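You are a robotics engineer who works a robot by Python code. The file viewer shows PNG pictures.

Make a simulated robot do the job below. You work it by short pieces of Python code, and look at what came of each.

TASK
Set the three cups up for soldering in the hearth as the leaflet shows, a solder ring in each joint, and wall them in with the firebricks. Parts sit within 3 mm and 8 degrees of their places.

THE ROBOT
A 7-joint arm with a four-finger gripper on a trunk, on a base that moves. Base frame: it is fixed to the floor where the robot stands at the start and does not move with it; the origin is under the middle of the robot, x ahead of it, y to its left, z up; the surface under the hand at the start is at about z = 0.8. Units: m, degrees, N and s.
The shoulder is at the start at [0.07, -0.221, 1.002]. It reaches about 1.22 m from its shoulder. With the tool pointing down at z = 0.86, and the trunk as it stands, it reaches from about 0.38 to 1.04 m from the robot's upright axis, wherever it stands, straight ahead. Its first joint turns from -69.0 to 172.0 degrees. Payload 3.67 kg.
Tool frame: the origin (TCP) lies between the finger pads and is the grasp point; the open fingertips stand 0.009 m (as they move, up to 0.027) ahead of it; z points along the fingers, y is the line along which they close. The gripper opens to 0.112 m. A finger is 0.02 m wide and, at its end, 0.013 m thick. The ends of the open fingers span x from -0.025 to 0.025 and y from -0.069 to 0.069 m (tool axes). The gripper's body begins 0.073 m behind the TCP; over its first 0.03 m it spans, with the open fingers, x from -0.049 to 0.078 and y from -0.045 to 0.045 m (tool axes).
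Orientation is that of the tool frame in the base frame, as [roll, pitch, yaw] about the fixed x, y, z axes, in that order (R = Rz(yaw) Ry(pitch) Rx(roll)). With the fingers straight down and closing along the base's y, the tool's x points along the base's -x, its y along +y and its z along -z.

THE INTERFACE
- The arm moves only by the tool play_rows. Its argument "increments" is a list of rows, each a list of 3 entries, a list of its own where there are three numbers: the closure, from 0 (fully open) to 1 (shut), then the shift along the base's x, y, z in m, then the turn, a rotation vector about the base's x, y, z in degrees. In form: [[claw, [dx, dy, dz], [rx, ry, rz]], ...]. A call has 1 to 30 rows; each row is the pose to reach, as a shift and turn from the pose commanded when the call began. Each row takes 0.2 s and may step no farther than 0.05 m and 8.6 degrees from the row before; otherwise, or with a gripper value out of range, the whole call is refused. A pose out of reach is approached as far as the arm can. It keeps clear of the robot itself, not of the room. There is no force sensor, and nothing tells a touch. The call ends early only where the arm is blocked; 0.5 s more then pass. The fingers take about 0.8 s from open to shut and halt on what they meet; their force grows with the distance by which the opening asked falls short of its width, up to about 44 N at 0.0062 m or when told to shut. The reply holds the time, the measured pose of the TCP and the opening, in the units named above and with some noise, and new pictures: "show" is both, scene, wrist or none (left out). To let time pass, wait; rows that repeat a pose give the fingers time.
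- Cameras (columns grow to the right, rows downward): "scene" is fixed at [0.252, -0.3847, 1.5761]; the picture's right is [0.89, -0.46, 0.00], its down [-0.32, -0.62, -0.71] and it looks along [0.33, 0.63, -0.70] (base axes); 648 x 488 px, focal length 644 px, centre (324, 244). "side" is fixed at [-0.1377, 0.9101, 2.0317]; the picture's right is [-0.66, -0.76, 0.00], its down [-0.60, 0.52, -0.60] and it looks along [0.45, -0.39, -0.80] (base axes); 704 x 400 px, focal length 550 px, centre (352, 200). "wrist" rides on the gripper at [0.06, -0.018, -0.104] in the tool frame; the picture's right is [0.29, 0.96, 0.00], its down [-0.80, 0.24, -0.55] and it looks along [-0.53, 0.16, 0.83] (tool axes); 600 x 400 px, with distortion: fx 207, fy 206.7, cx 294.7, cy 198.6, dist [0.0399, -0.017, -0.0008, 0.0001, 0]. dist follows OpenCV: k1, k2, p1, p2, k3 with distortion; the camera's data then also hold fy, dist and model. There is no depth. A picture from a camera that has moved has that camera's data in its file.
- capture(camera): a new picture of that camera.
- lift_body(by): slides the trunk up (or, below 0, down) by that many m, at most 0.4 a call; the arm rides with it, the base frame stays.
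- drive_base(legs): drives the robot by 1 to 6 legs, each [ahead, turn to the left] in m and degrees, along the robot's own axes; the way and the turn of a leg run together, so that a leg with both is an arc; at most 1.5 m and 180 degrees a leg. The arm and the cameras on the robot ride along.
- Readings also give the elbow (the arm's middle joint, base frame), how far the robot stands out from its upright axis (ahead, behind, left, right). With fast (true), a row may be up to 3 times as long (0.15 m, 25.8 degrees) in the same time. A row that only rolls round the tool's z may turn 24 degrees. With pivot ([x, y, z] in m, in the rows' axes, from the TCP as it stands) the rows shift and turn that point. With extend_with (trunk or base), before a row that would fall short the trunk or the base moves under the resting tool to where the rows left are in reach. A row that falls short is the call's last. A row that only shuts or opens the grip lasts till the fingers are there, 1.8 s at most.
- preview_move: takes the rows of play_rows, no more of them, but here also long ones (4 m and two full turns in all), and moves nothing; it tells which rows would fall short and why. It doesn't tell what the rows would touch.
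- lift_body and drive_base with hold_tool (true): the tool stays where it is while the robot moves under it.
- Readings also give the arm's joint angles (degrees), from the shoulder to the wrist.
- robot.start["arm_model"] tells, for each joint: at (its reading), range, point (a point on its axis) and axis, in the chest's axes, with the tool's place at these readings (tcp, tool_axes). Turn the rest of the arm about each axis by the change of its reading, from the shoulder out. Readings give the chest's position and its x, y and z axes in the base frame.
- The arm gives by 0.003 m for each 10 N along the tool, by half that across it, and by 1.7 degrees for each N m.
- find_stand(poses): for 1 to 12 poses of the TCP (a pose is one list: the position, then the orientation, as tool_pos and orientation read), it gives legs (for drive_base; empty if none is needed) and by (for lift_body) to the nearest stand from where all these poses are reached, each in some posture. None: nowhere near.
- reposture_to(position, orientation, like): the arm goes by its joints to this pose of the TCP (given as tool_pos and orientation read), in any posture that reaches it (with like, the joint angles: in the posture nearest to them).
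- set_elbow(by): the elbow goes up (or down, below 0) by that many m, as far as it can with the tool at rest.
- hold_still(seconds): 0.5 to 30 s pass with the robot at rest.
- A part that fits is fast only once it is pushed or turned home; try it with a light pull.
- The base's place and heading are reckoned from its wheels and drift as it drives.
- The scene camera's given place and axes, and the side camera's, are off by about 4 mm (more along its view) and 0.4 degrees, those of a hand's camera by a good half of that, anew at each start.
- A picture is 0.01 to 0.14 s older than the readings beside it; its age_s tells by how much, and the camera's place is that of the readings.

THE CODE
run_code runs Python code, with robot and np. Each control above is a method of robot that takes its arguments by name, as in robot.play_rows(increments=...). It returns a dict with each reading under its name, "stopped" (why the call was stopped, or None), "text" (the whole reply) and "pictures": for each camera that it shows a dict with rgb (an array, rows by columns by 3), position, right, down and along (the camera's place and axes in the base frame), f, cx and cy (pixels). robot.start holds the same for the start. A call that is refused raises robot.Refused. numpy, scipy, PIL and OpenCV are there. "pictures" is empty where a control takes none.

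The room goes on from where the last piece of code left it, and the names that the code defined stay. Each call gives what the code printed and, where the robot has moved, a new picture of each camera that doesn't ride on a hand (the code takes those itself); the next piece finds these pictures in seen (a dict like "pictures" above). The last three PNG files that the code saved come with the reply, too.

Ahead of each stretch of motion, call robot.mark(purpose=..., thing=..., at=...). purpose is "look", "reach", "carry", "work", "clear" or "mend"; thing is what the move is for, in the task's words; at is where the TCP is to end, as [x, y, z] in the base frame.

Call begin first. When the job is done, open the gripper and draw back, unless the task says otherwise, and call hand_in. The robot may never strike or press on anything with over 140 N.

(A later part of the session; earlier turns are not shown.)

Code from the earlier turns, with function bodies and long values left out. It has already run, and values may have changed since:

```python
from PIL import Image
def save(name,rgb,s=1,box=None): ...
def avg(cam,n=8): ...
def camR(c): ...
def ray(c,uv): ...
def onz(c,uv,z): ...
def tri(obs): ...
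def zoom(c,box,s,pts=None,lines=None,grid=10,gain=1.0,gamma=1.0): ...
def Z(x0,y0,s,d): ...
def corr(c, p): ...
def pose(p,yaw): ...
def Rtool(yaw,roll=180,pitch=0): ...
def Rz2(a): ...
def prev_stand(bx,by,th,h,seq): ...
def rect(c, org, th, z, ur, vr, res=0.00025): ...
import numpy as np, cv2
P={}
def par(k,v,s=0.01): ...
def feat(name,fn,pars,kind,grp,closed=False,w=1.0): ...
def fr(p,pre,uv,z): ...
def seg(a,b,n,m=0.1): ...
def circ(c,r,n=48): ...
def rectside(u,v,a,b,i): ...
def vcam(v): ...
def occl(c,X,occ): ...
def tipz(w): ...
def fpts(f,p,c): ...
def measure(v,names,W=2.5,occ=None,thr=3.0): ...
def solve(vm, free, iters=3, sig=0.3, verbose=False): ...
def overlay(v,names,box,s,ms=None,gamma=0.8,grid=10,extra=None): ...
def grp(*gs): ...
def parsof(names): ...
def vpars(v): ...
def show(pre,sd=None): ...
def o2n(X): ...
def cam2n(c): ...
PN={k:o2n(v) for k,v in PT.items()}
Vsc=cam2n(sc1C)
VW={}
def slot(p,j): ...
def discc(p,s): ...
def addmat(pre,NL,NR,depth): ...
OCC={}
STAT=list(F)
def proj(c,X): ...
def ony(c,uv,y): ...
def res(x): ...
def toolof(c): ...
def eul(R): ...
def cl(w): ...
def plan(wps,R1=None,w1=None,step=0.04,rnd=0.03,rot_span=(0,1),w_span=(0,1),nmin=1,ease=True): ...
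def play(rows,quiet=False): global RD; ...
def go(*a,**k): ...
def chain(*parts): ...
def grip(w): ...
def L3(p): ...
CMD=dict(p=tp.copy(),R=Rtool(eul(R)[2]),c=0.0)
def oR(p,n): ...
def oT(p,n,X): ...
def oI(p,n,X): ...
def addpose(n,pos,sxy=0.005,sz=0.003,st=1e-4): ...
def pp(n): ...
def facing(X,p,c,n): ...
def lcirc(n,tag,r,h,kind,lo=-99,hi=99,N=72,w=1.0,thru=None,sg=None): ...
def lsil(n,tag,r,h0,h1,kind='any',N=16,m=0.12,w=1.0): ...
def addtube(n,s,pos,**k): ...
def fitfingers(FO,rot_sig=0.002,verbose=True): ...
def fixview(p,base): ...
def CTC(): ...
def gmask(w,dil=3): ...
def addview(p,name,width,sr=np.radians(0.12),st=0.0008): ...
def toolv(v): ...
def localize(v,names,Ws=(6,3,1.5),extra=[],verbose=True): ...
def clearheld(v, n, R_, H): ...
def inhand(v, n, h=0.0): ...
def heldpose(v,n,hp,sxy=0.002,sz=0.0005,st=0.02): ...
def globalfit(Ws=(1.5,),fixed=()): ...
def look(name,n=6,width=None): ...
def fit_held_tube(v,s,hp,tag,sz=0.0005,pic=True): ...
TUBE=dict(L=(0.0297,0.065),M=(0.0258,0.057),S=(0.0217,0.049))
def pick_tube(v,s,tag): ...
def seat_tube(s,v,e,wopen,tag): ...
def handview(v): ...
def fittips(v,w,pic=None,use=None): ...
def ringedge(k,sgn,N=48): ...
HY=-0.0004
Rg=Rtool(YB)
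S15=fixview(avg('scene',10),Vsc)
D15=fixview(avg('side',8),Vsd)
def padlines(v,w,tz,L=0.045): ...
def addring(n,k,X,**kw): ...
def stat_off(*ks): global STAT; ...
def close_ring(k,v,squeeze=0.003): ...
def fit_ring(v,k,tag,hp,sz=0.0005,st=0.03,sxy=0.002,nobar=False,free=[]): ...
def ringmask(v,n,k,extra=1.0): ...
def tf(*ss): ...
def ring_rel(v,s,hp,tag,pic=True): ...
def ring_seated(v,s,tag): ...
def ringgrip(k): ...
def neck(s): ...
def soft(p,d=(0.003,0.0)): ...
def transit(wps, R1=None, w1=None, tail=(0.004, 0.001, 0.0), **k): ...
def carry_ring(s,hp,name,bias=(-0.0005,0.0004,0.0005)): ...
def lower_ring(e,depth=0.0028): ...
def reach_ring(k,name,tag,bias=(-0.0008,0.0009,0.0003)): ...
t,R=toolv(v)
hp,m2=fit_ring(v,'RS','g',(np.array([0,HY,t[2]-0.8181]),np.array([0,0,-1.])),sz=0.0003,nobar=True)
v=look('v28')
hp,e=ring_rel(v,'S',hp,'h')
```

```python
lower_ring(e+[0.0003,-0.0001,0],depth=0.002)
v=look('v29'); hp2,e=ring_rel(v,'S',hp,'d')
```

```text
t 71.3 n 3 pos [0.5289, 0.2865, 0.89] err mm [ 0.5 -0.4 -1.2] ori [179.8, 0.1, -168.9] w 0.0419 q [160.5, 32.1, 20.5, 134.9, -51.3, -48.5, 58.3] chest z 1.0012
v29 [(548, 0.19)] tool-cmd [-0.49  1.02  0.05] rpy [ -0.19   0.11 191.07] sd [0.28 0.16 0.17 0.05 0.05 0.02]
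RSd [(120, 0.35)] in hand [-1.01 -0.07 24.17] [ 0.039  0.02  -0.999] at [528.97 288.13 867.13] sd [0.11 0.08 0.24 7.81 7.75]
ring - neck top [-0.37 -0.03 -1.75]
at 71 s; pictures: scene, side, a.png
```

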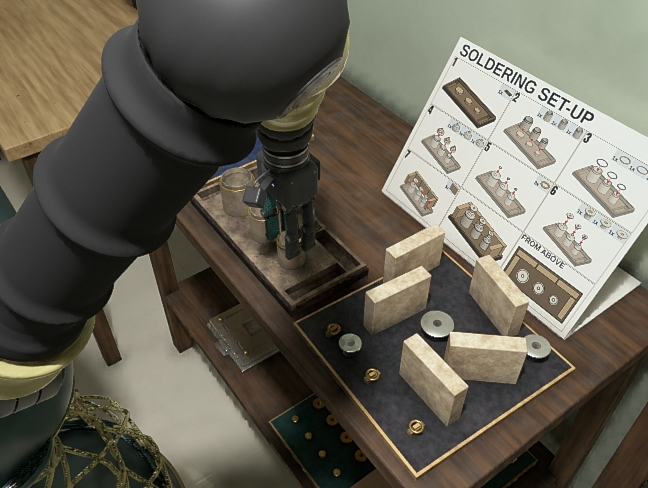

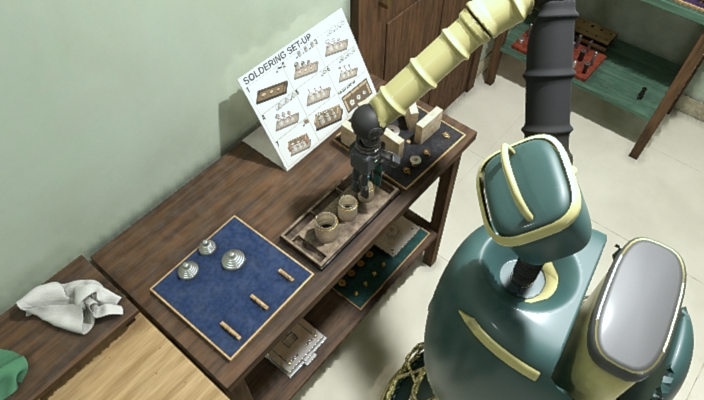

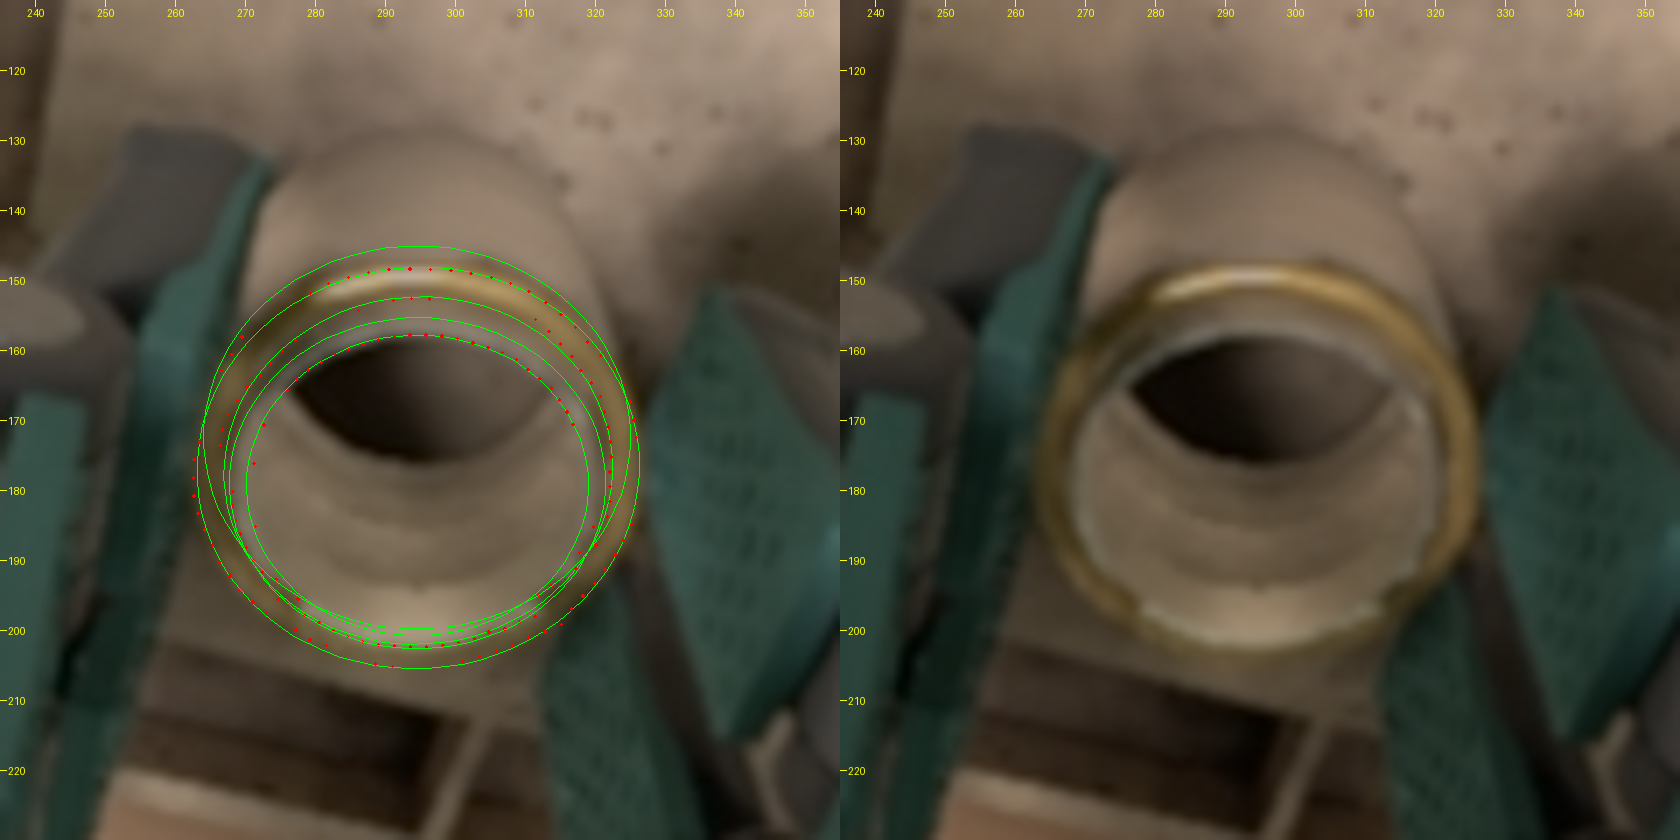

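```python
robot.mark(purpose='clear',thing='small solder ring for the body joint',at=L3(CMD['p']+[0,0,0.04]))
grip(0.049)
v=look('v30'); ring_seated(v,'S','1'); Image.open('a.png').save('c.png')
def adddome(n,s,pos,**k):
    addpose(n,pos,**k); S='sD'+s+'_'
    lcirc(n,'bot',S+'R',0.0,'any',lo=0.08)
    lcirc(n,'rim',S+'R','sD_hb','any',lo=-0.62,hi=-0.03)
    lcirc(n,'top','sD_rp','sD_H','any',N=32,hi=-0.05,w=0.7)
    lsil(n,'pin','sD_rp','sD_hp','sD_H',N=6,m=0.2,w=0.7)
    lcirc(n,'plat','sD_Rp','sD_hp','any',N=40,w=0.3,lo=0.0)
    return grp(n)
par('sD_hb',0.007,0.003); par('sD_rp',0.0057,0.002); par('sD_H',0.036,0.003); par('sD_hp',0.025,0.003); par('sD_Rp',0.012,0.003)
for s in 'LMS':
    par('sD'+s+'_R',TUBE[s][0],0.002); adddome('D'+s,s,[PN['D'+s][0]-0.001,PN['D'+s][1]-0.002,P['mb_z']],sz=0.0001)
DF=[k for k in grp('DL','DM','DS') if not k.endswith('plat')]
vs=[VW[k] for k in ('v2','v3','v4','v5','v8','v9','v12','v15','v21','v26')]+[S15,D15]
for W in (3,2,1.5,1.2):
    vm=[(v,measure(v,DF,W)) for v in vs]; sd,st_=solve(vm,parsof(DF))
print(st_); show('D',sd); show('sD',sd)
overlay(VW['v8'],grp('DL','DM','DS'),(75,65,260,220),7,vm[4][1],gamma=0.7).save('a.png')
a=overlay(VW['v15'],grp('DM'),(55,230,155,305),8,vm[7][1],gamma=0.7); b=overlay(VW['v5'],grp('DS'),(55,230,155,305),8,vm[3][1],gamma=0.7); c=overlay(VW['v4'],grp('DM'),(140,0,245,105),8,vm[2][1],gamma=0.7); d=overlay(S15,grp('DL','DM','DS'),(220,75,290,145),11,vm[10][1])
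im=Image.new('RGB',(1640,1440)); im.paste(a,(0,0)); im.paste(b,(820,0)); im.paste(c,(0,600)); im.paste(d,(850,600)); im.save('b.png')
```

```text
t 72.1 n 1 pos [0.5285, 0.2879, 0.8902] err mm [ 0.1  1.  -1. ] ori [179.8, 0.1, -168.9] w 0.0492 q [160.5, 32.1, 20.5, 134.9, -51.2, -48.5, 58.3] chest z 1.0012
v30 [(470, 0.19)] tool-cmd [-0.84  1.36 -0.02] rpy [ -0.22   0.12 191.06] sd [0.29 0.17 0.18 0.05 0.06 0.02]
RS1 [(35, 0.15)] rel. body [-0.79 -0.66 -5.03] tilt [-1.   1.3]
[(145, 0.28), (81, 0.12), (71, 0.11), (66, 0.31), (159, 0.23), (147, 0.27), (91, 0.41), (48, 0.16), (0, 0), (6, 0.76), (160, 0.34), (135, 0.35)]
DL_x=597.27(0.05)  DL_y=678.47(0.06)  DL_z=808.55(0.07)  DL_ax=-0.00(0.10)  DL_ay=-0.00(0.10)  DM_x=644.17(0.04)  DM_y=782.36(0.03)  DM_z=808.59(0.08)  DM_ax=-0.00(0.10)  DM_ay=0.00(0.10)  DS_x=671.67(0.08)  DS_y=710.81(0.09)  DS_z=808.39(0.09)  DS_ax=0.00(0.10)  DS_ay=-0.00(0.10)
sD_hb=9.28(0.15)  sD_rp=5.91(0.04)  sD_H=35.01(0.10)  sD_hp=24.99(3.00)  sD_Rp=12.00  sDL_R=29.45(0.06)  sDM_R=25.76(0.04)  sDS_R=21.64(0.05)
at 72 s; pictures: scene, side, c.png, a.png, b.png
```

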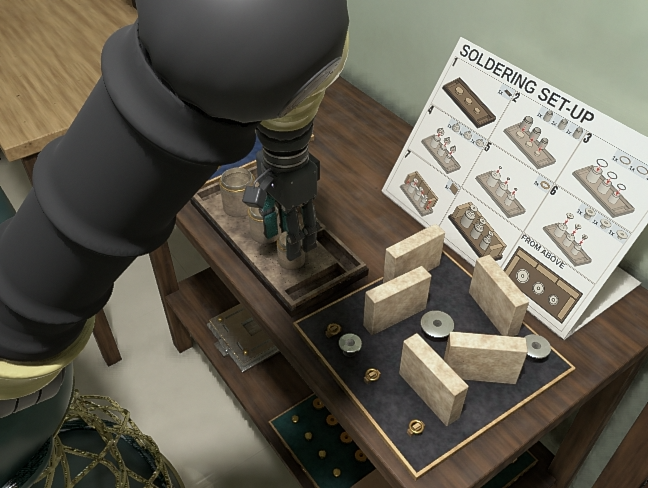

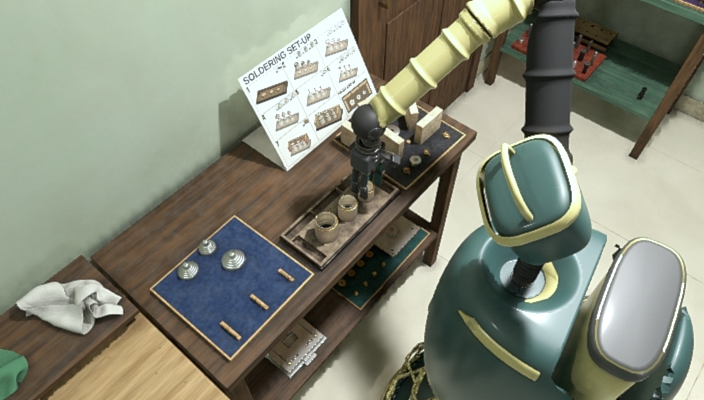

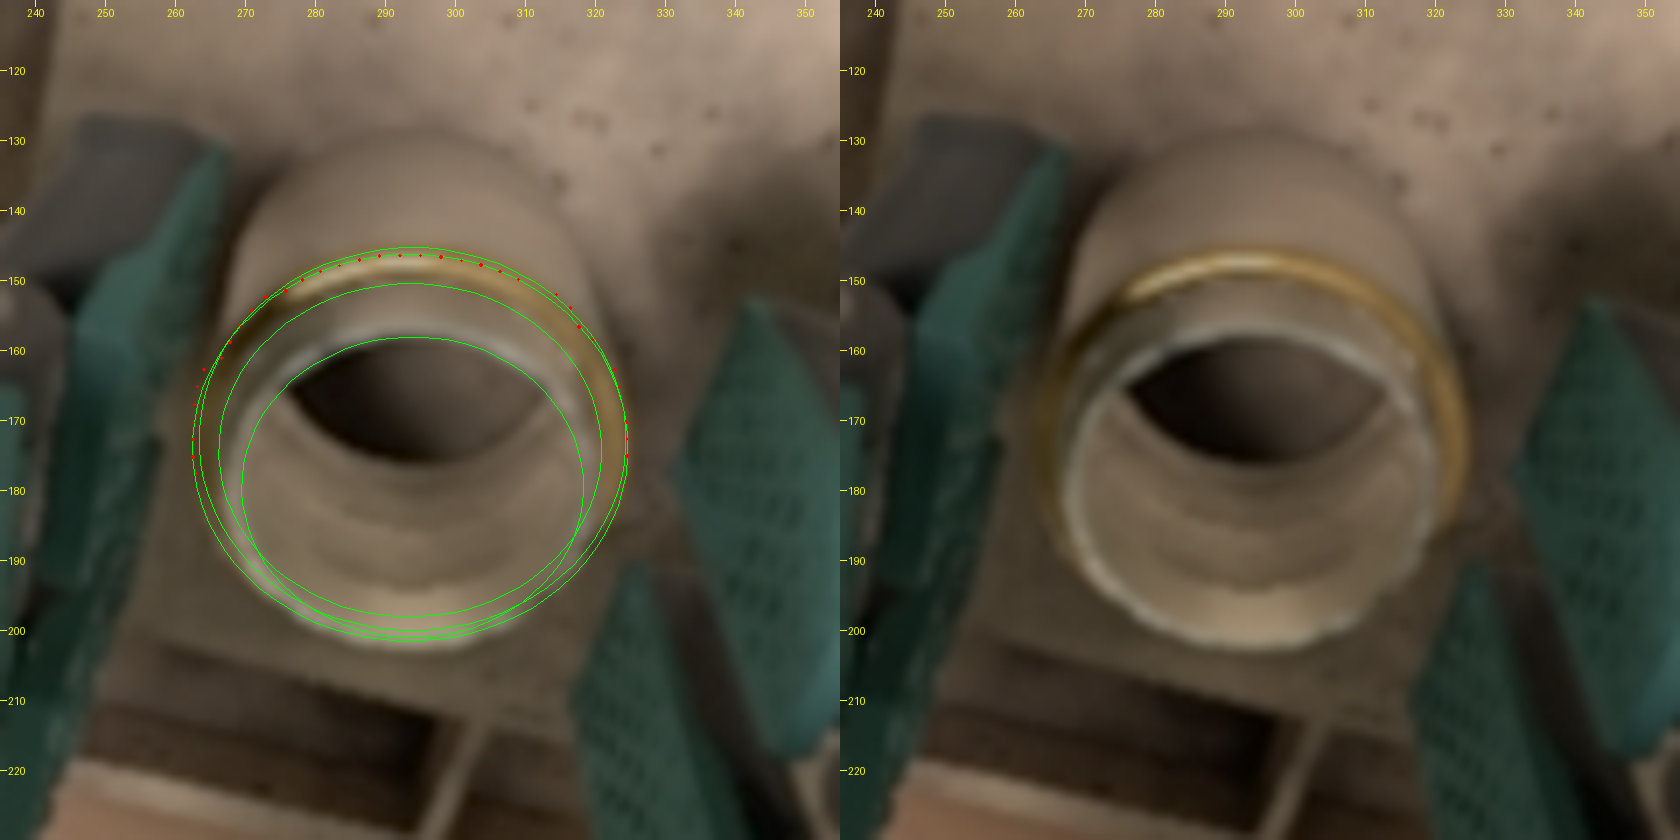

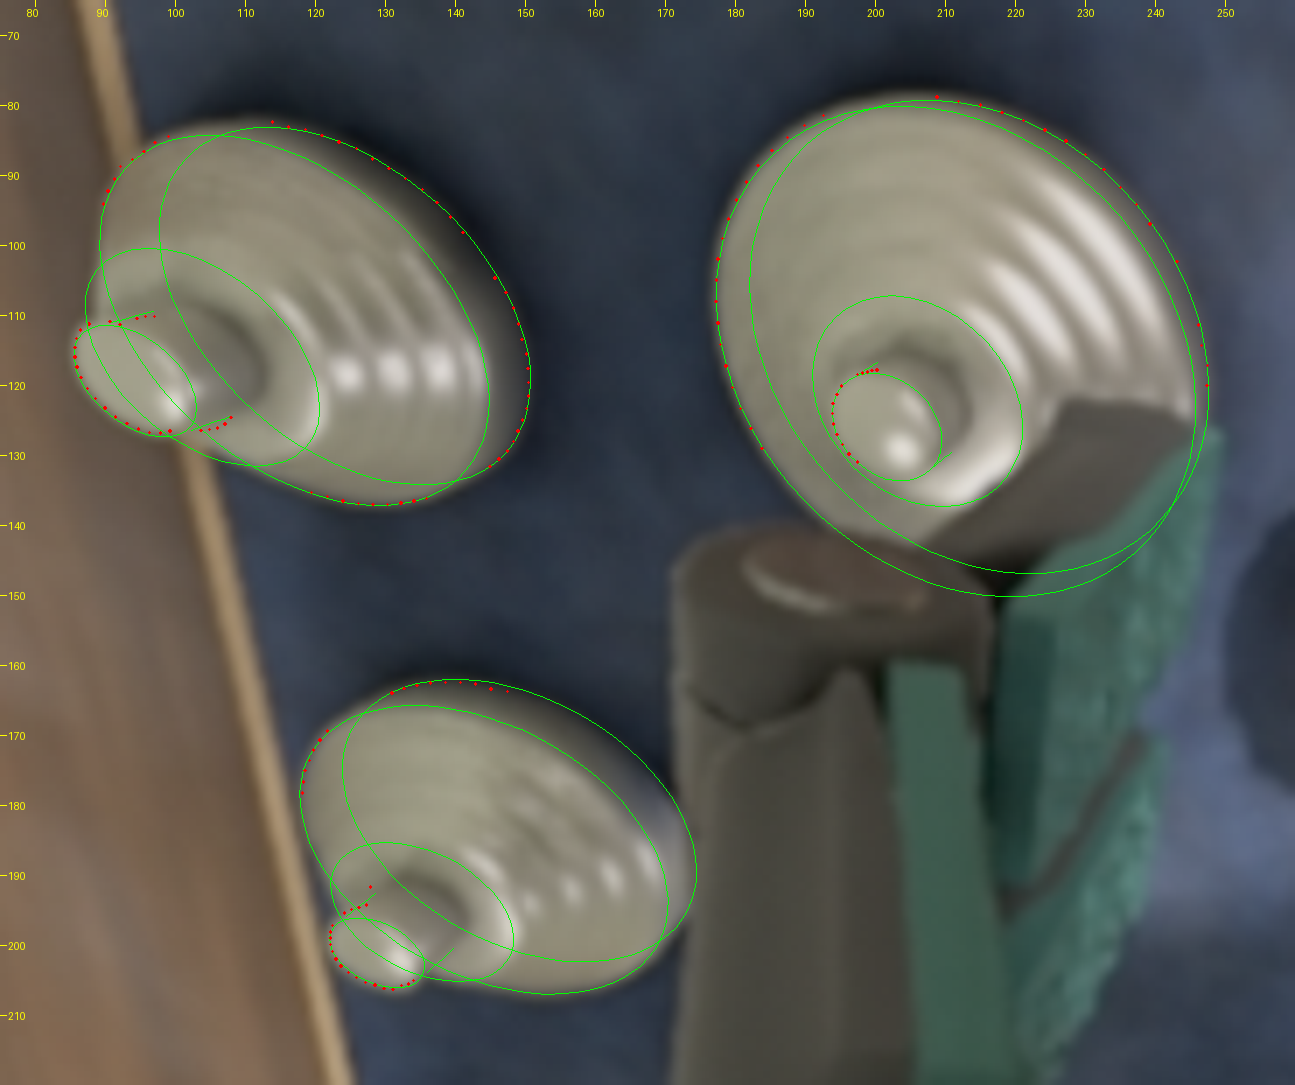

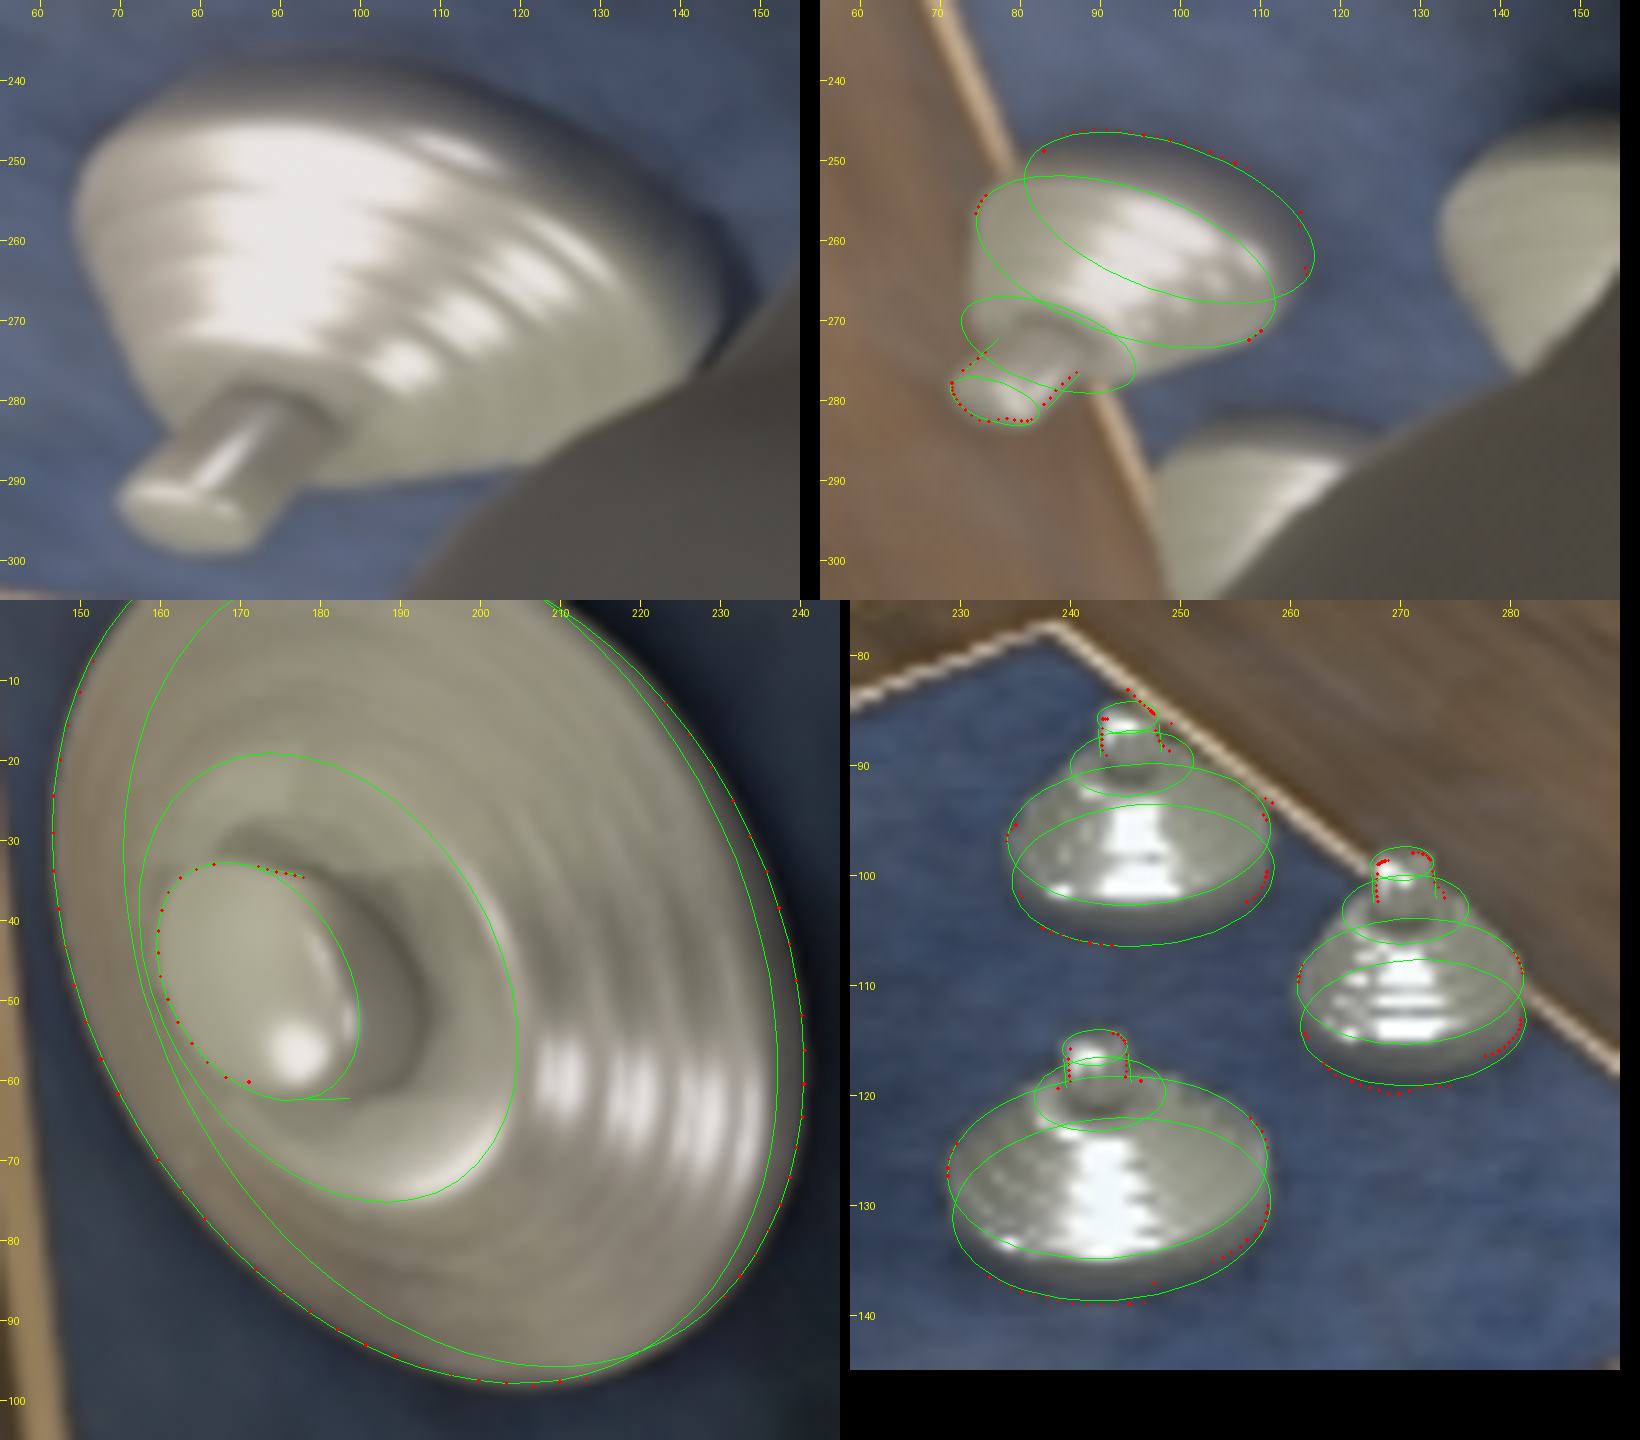

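```python
P['sD_hp']=0.023; P['sD_Rp']=0.0115
def domef(n): return [k for k in grp(n) if not k.endswith('plat')]
def domegrip(s):
    wc=2*np.sqrt(P['sD'+s+'_R']**2-0.005**2); return wc,P['mb_z']+0.003+tipz(wc)
def fit_dome(v,s,tag,hp,sz=0.0003,st=0.02,sxy=0.002,free=[],pic='a.png'):
    n='D'+s+tag; t,R=toolv(v); adddome(n,s,t+R@hp[0]); heldpose(v,n,hp,sxy=sxy,sz=sz,st=st)
    vh=dict(v); vh['occ']={}; vh['mask']=gmask(v['width'],0)
    c,_=vcam(v); m=np.zeros((400,600),'uint8'); X=oT(P,n,circ([0,0,P['sD_hb']],P['sD'+s+'_R']+0.002)); xh=(X-t)@R
    cv2.fillConvexPoly(m,cv2.convexHull(np.int32(proj(c,X[xh[:,0]<0.002]))),1); vh['mask']=vh['mask']&(m==0)
    for W in (3,1.5,1.2):
        m2=measure(vh,domef(n),W); sd,stats=solve([(vh,m2)],pp(n)+free)
    h=inhand(v,n); print(n,stats,'in hand',(h[0]*1000).round(2),h[1].round(3),'at',np.round([P[n+'_'+q]*1000 for q in 'xyz'],2),'sd',np.round([sd[q]*1000 for q in pp(n)],2))
    if pic:
        a=overlay(v,grp(n),(235,105,355,235),7,m2,gamma=0.7); b=zoom(v,(235,105,355,235),7,gamma=0.8)
        im=Image.new('RGB',(a.width*2,a.height)); im.paste(a,(0,0)); im.paste(b,(a.width,0)); im.save(pic)
    return h,m2
def reach_dome(s,name,tag,bias=(-0.0003,0.0009,0.0006)):
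    k='D'+s; wc,zt=domegrip(s); tgt=np.array([P[k+'_x'],P[k+'_y'],zt])-Rg.apply([0,HY,0])-bias; p0=CMD['p'].copy()
    robot.mark(purpose='reach',thing=name,at=L3(tgt))
    play(transit([[p0[0],p0[1],max(0.955,p0[2]+0.055)],[tgt[0],tgt[1],0.945],tgt],Rg,wc+0.013,rnd=0.03,w_span=(0.18,0.6)))
    v=look(tag); ms=localize(v,STAT+[f for f in sum([domef('D'+q) for q in DLEFT],[])],(4,2,1.5)); t,R=toolv(v)
    X=np.array([P[k+'_x'],P[k+'_y'],P['mb_z']]); hp=(R.T@(X-t),R.T@[0,0,1.])
    hp,_=fit_dome(v,s,'r',hp,sz=0.0001,st=0.0001); save('b.png',v['rgb'],2); return v,hp
DLEFT=['L','M','S']
v,hp=reach_dome('L','large cup dome','v31')
```

```text
t 76.8 n 22 pos [0.5983, 0.6783, 0.8371] err mm [ 0.8  0.3 -1.1] ori [-179.8, 0.0, -169.0] w 0.0702 q [133.6, -2.3, 41.0, 95.8, -35.8, -51.0, 63.8] chest z 1.0006
v31 [(157, 0.19)] tool-cmd [0.27 1.84 0.39] rpy [  0.27  -0.06 191.03] sd [0.68 0.63 0.6  0.11 0.12 0.06]
DLr [(68, 0.23)] in hand [ 0.79 -1.16 29.92] [ 0.001 -0.005 -1.   ] at [597.2  678.37 808.63] sd [0.06 0.05 0.08 0.1  0.1 ]
at 77 s; pictures: scene, side, a.png, b.png
```

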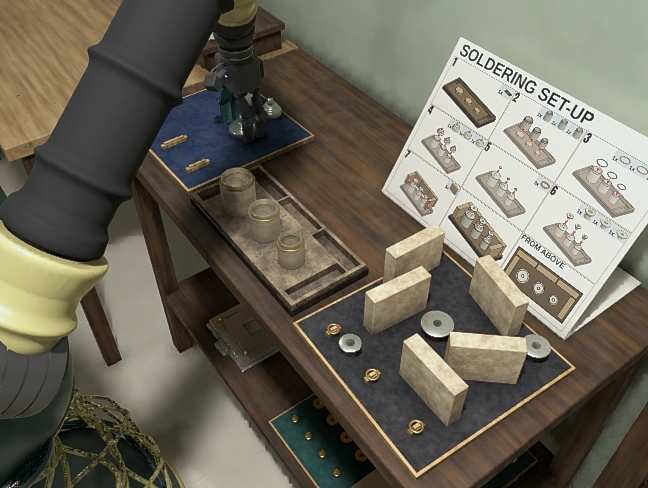

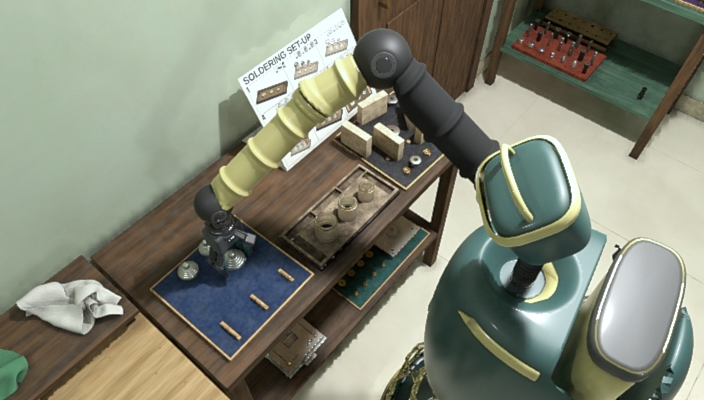

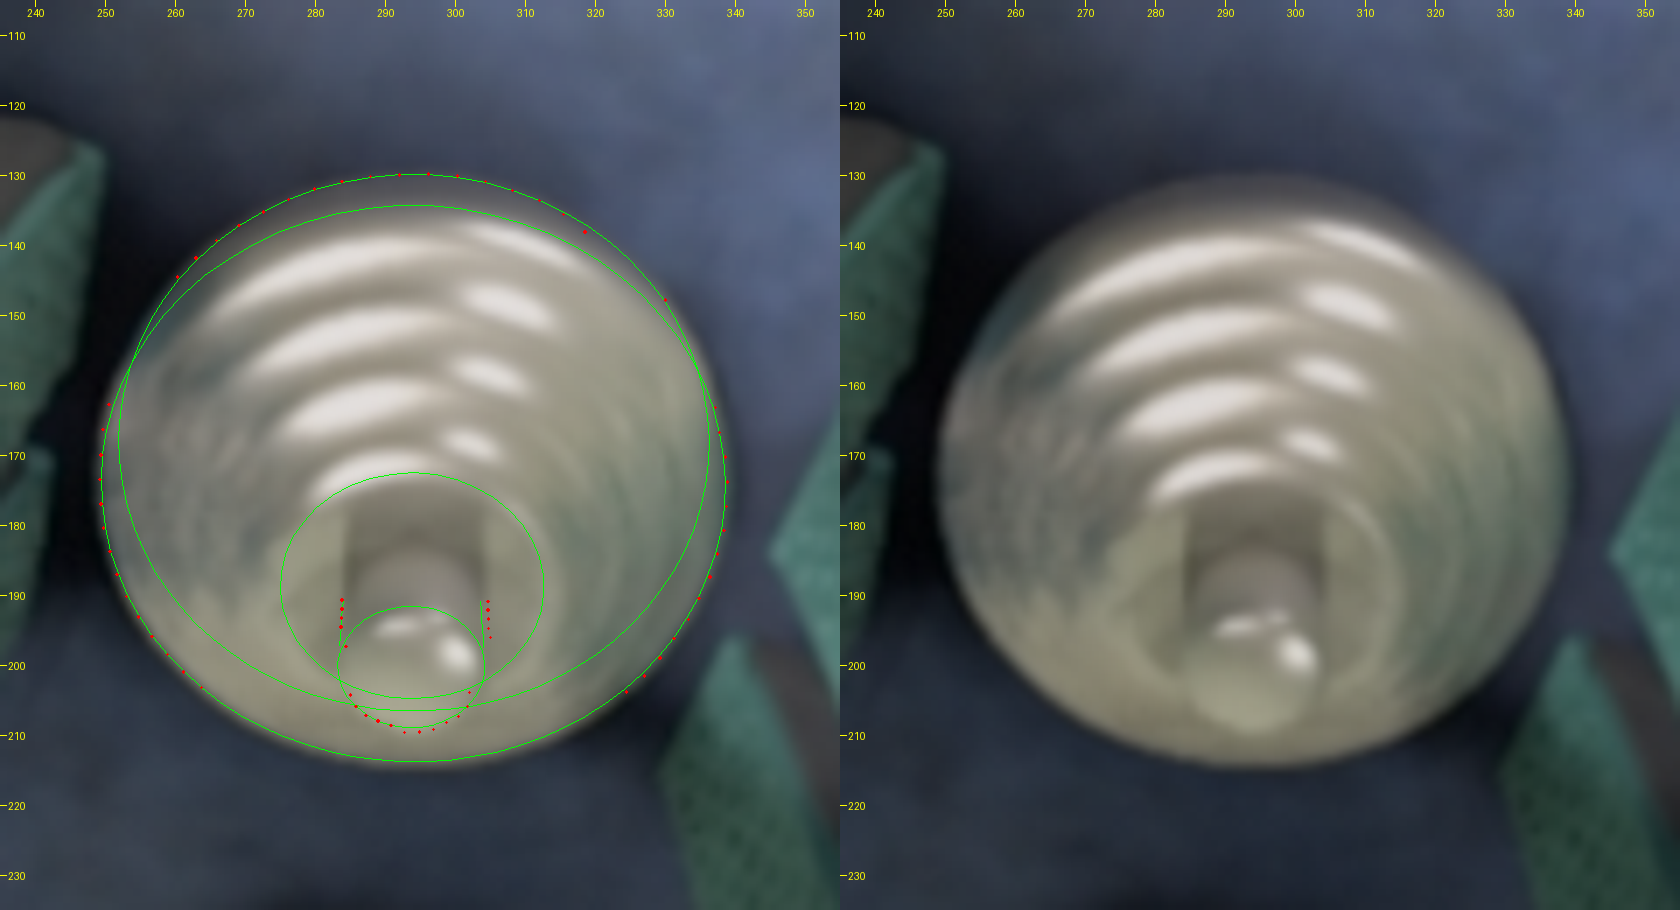

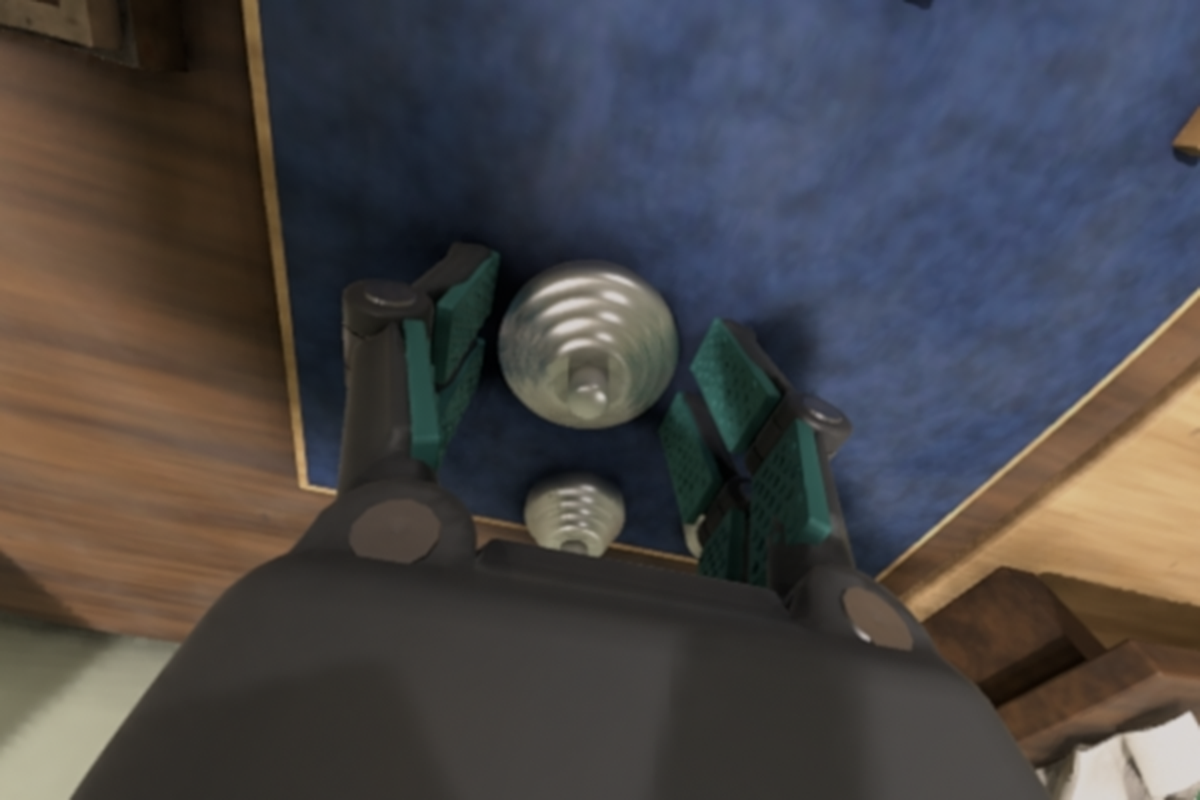

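```python
S31=fixview(avg('scene',10),Vsc); S31['wt']=0.5
ex=[circ([P['T'+s+'1_x'],P['T'+s+'1_y'],P['h_z']+P['sT'+s+'_H']-0.0058],P['R'+s+'_rr']) for s in 'LMS']
a=overlay(S31,[],(212,160,312,275),8,extra=ex); b=zoom(S31,(212,160,312,275),8,gamma=0.8)
im=Image.new('RGB',(a.width*2,a.height)); im.paste(a,(0,0)); im.paste(b,(a.width,0)); im.save('b.png')
def adddome(n,s,pos,**k):
    addpose(n,pos,**k); S='sD'+s+'_'
    lcirc(n,'bot',S+'R',0.0,'any',lo=0.08)
    lcirc(n,'rim',S+'R','sD_hb','any',lo=dict(L=-1.1,M=-0.85,S=-0.62)[s],hi=-0.03)
    lcirc(n,'top','sD_rp','sD_H','any',N=32,hi=-0.05,w=0.7)
    lsil(n,'pin','sD_rp','sD_hp','sD_H',N=6,m=0.2,w=0.7)
    lcirc(n,'plat','sD_Rp','sD_hp','any',N=40,w=0.3,lo=0.0)
    return grp(n)
for s in 'LMS': adddome('D'+s,s,[P['D'+s+'_x'],P['D'+s+'_y'],P['mb_z']],sz=0.00005)
V31=VW['v31']; V31['occ'].pop('DS'); V31['occ'].pop('DM')
vs=[VW[k] for k in ('v3','v4','v5','v8','v9','v15','v31')]
for W in (1.5,1.2):
    vm=[(v,measure(v,DF,W)) for v in vs]; sd,st_=solve(vm,parsof(DF)+vpars(V31)[:0])
print(st_); show('D'); show('sD',sd)
def close_dome(s,hp,tag):
    wc,zt=domegrip(s); d=CMD['R'].apply(hp[0]-[0,HY,tipz(wc)+0.003]); b=CMD['p'].copy(); rows=[]
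    if np.hypot(d[0],d[1])>0.0015 or abs(d[2])>0.0008: b=b+d; rows=[(CMD['c'],b,CMD['R'])]; print('correction',d*1000)
    play(rows+[(cl(wc-0.004),b,CMD['R'])]); DLEFT.remove(s); OCC.pop('D'+s)
    v=look(tag); v['occ']['held']=('cyl',b[0],b[1],P['sD'+s+'_R']+0.004,0.8,0.83); localize(v,STAT+sum([domef('D'+q) for q in DLEFT],[]),(3,2,1.5)); t,R=toolv(v)
    return fit_dome(v,s,'g',(np.array([0,HY,t[2]-P['mb_z']]),np.array([0,0,-1.])),sz=0.0002,st=0.01)[0]
hp=close_dome('L',hp,'v32')
```

```text
[(81, 0.13), (73, 0.12), (68, 0.29), (163, 0.21), (158, 0.29), (49, 0.15), (110, 0.17)]
DL_x=597.26  DL_y=678.51  DL_z=808.48  DL_ax=0.00  DL_ay=0.00  DM_x=644.16  DM_y=782.36  DM_z=808.45  DM_ax=-0.00  DM_ay=0.00  DS_x=671.64  DS_y=710.71  DS_z=808.39  DS_ax=0.00  DS_ay=-0.00  DLr_x=597.20  DLr_y=678.37  DLr_z=808.63  DLr_ax=0.00  DLr_ay=-0.00
sD_hb=9.50(0.11)  sD_rp=5.98(0.05)  sD_H=34.99(0.10)  sD_hp=24.99(3.00)  sD_Rp=11.50  sDL_R=29.53(0.03)  sDM_R=25.73(0.03)  sDS_R=21.62(0.04)
t 77.5 n 1 pos [0.5981, 0.6795, 0.8376] err mm [ 0.6  1.5 -0.6] ori [-179.8, 0.0, -169.0] w 0.0589 q [133.6, -2.4, 41.0, 95.7, -35.7, -51.0, 63.8] chest z 1.0006
v32 [(88, 0.08)] tool-cmd [-0.16  2.67  0.04] rpy [  0.17   0.01 190.99] sd [0.86 0.84 0.55 0.21 0.21 0.1 ]
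DLg [(89, 0.16)] in hand [ 0.58 -0.29 29.53] [ 0.004  0.001 -1.   ] at [596.83 680.14 808.67] sd [0.07 0.05 0.12 3.8  3.6 ]
at 78 s; pictures: scene, side, b.png, a.png
```

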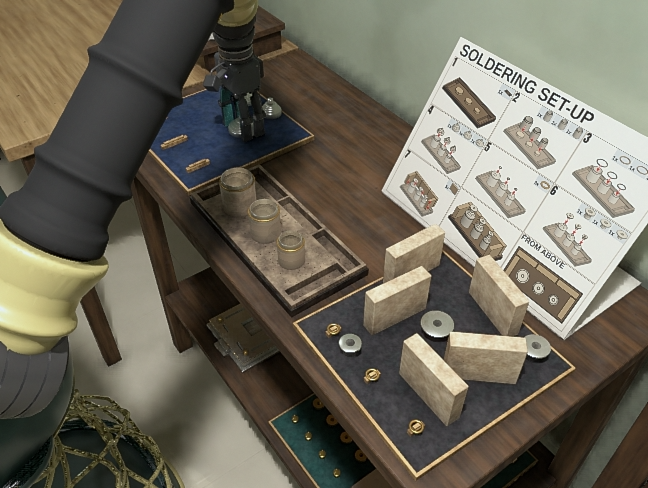

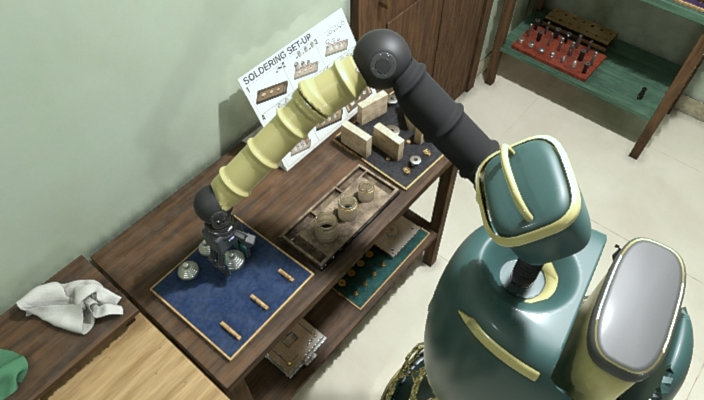

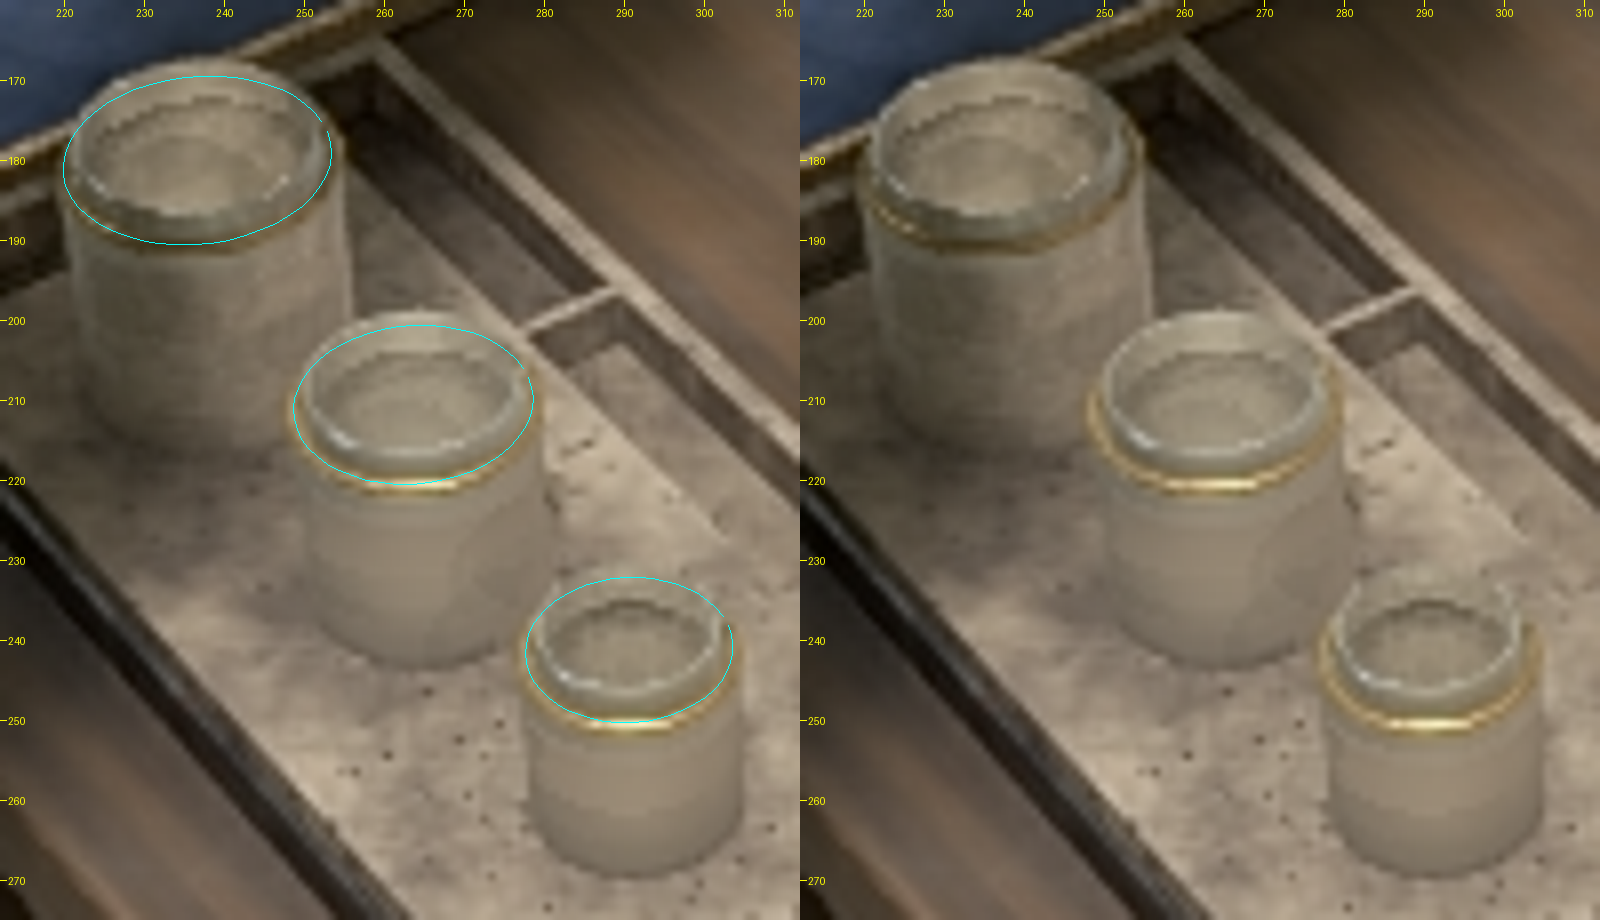

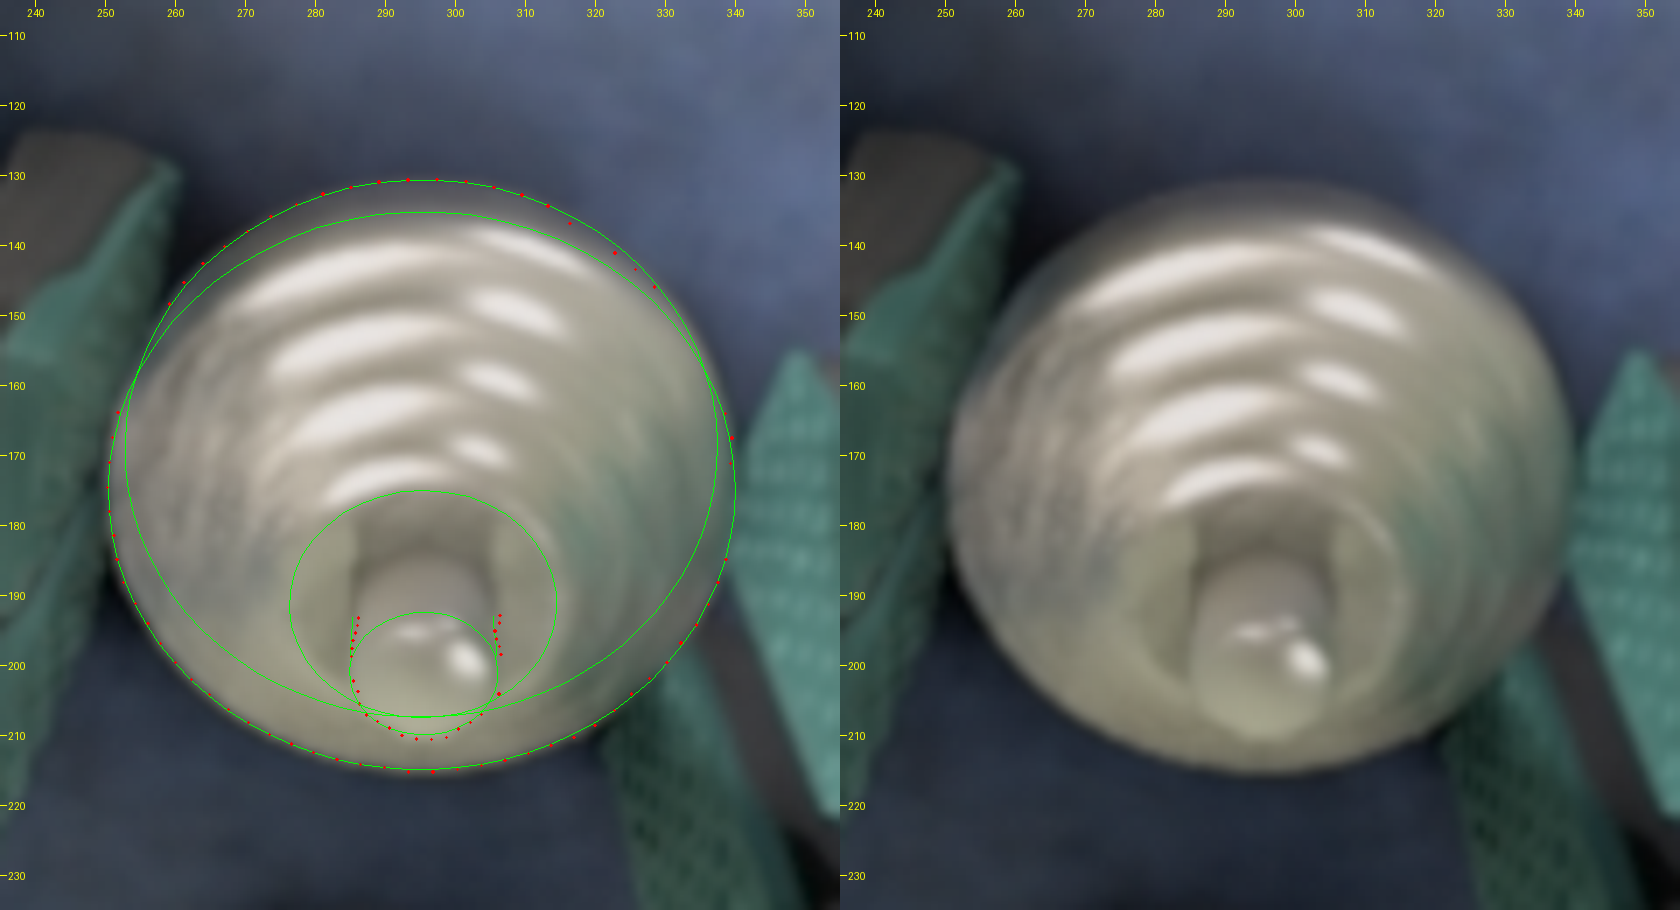

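```python
# body places again, from the views taken after the rings went on
BF={s:['T%s1.%s'%(s,q) for q in ('in','neck','bot','sil1','sil-1')] for s in 'LMS'}
old={s:neck(s) for s in 'LMS'}
use={'v20':'LMS','v23':'LS','v24':'LS','v25':'LMS','v28':'LM','v29':'LM','v30':'LMS'}
for k in use: VW[k]['mask']=gmask(VW[k]['width'],2)
for W in (1.5,1.2):
    vm=[(VW[k],measure(VW[k],STAT+sum([BF[s] for s in use[k] if not (k=='v20' and s=='S')],[]),W)) for k in use]
    sd,st_=solve(vm,['T%s1_%s'%(s,q) for s in 'LMS' for q in 'xy']+sum([vpars(VW[k]) for k in use],[]))
for s in 'LMS': print(s,'moved',((neck(s)-old[s])*1000).round(2),'off boss',((neck(s)-discc(P,s))[:2]*1000).round(2))
def carry_dome(s,hp,name,bias=(-0.0004,0.0009,0.0003)):
    N=neck(s); p0=CMD['p'].copy(); hov=N+[0,0,0.004+hp[0][2]]-CMD['R'].apply(hp[0]*[1,1,0])-bias
    zc=(0.885 if s=='L' else 0.916)+0.022+hp[0][2]
    robot.mark(purpose='carry',thing=name,at=L3(hov-[0,0,0.0085]))
    play(transit([[p0[0],p0[1],zc],[hov[0],hov[1],zc],hov],rnd=0.035))
def dome_rel(v,s,hp,tag,sz=0.0003):
    t,R=toolv(v); X=t+R@hp[0]; v['occ']['held']=('cyl',X[0],X[1],P['sD'+s+'_R']+0.002,X[2]-0.001,X[2]+0.02)
    ms=localize(v,STAT+sum([[f for f in BF[q] if q not in DONE or f[-3:] in ('bot','il1','l-1')] for q in 'LMS'],[]),(3,2,1.2))
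    h,m2=fit_dome(v,s,tag,hp,sz=sz,st=0.01); n='D'+s+tag
    e=np.array([P[n+'_'+q] for q in 'xyz'])-neck(s); print('dome bottom - neck top',(e*1000).round(2)); return h,e
DONE=[]
carry_dome('L',hp,'large cup dome')
v=look('v33'); hp2,e=dome_rel(v,'L',hp,'h'); save('b.png',v['rgb'],2)
```

```text
L moved [0.31 0.43 0.  ] off boss [0.07 1.35]
M moved [0.27 0.02 0.  ] off boss [-0.12  0.3 ]
S moved [ 0.19 -0.16  0.  ] off boss [ 0.2  -0.62]
t 80.8 n 15 pos [0.5044, 0.4477, 0.9183] err mm [ 1.2 -1.2 -0.1] ori [-179.8, 0.0, -169.0] w 0.0589 q [154.1, 17.1, 36.0, 126.8, -39.5, -47.9, 65.0] chest z 1.0013
v33 [(509, 0.15)] tool-cmd [-1.21  0.6   0.46] rpy [  0.09  -0.2  190.96] sd [0.4  0.17 0.14 0.06 0.09 0.03]
DLh [(82, 0.22)] in hand [ 0.85 -0.35 29.32] [ 0.004 -0.005 -1.   ] at [501.14 448.88 889.49] sd [0.08 0.06 0.14 4.3  3.86]
dome bottom - neck top [-1.15 -0.47  4.37]
at 81 s; pictures: scene, side, a.png, b.png
```

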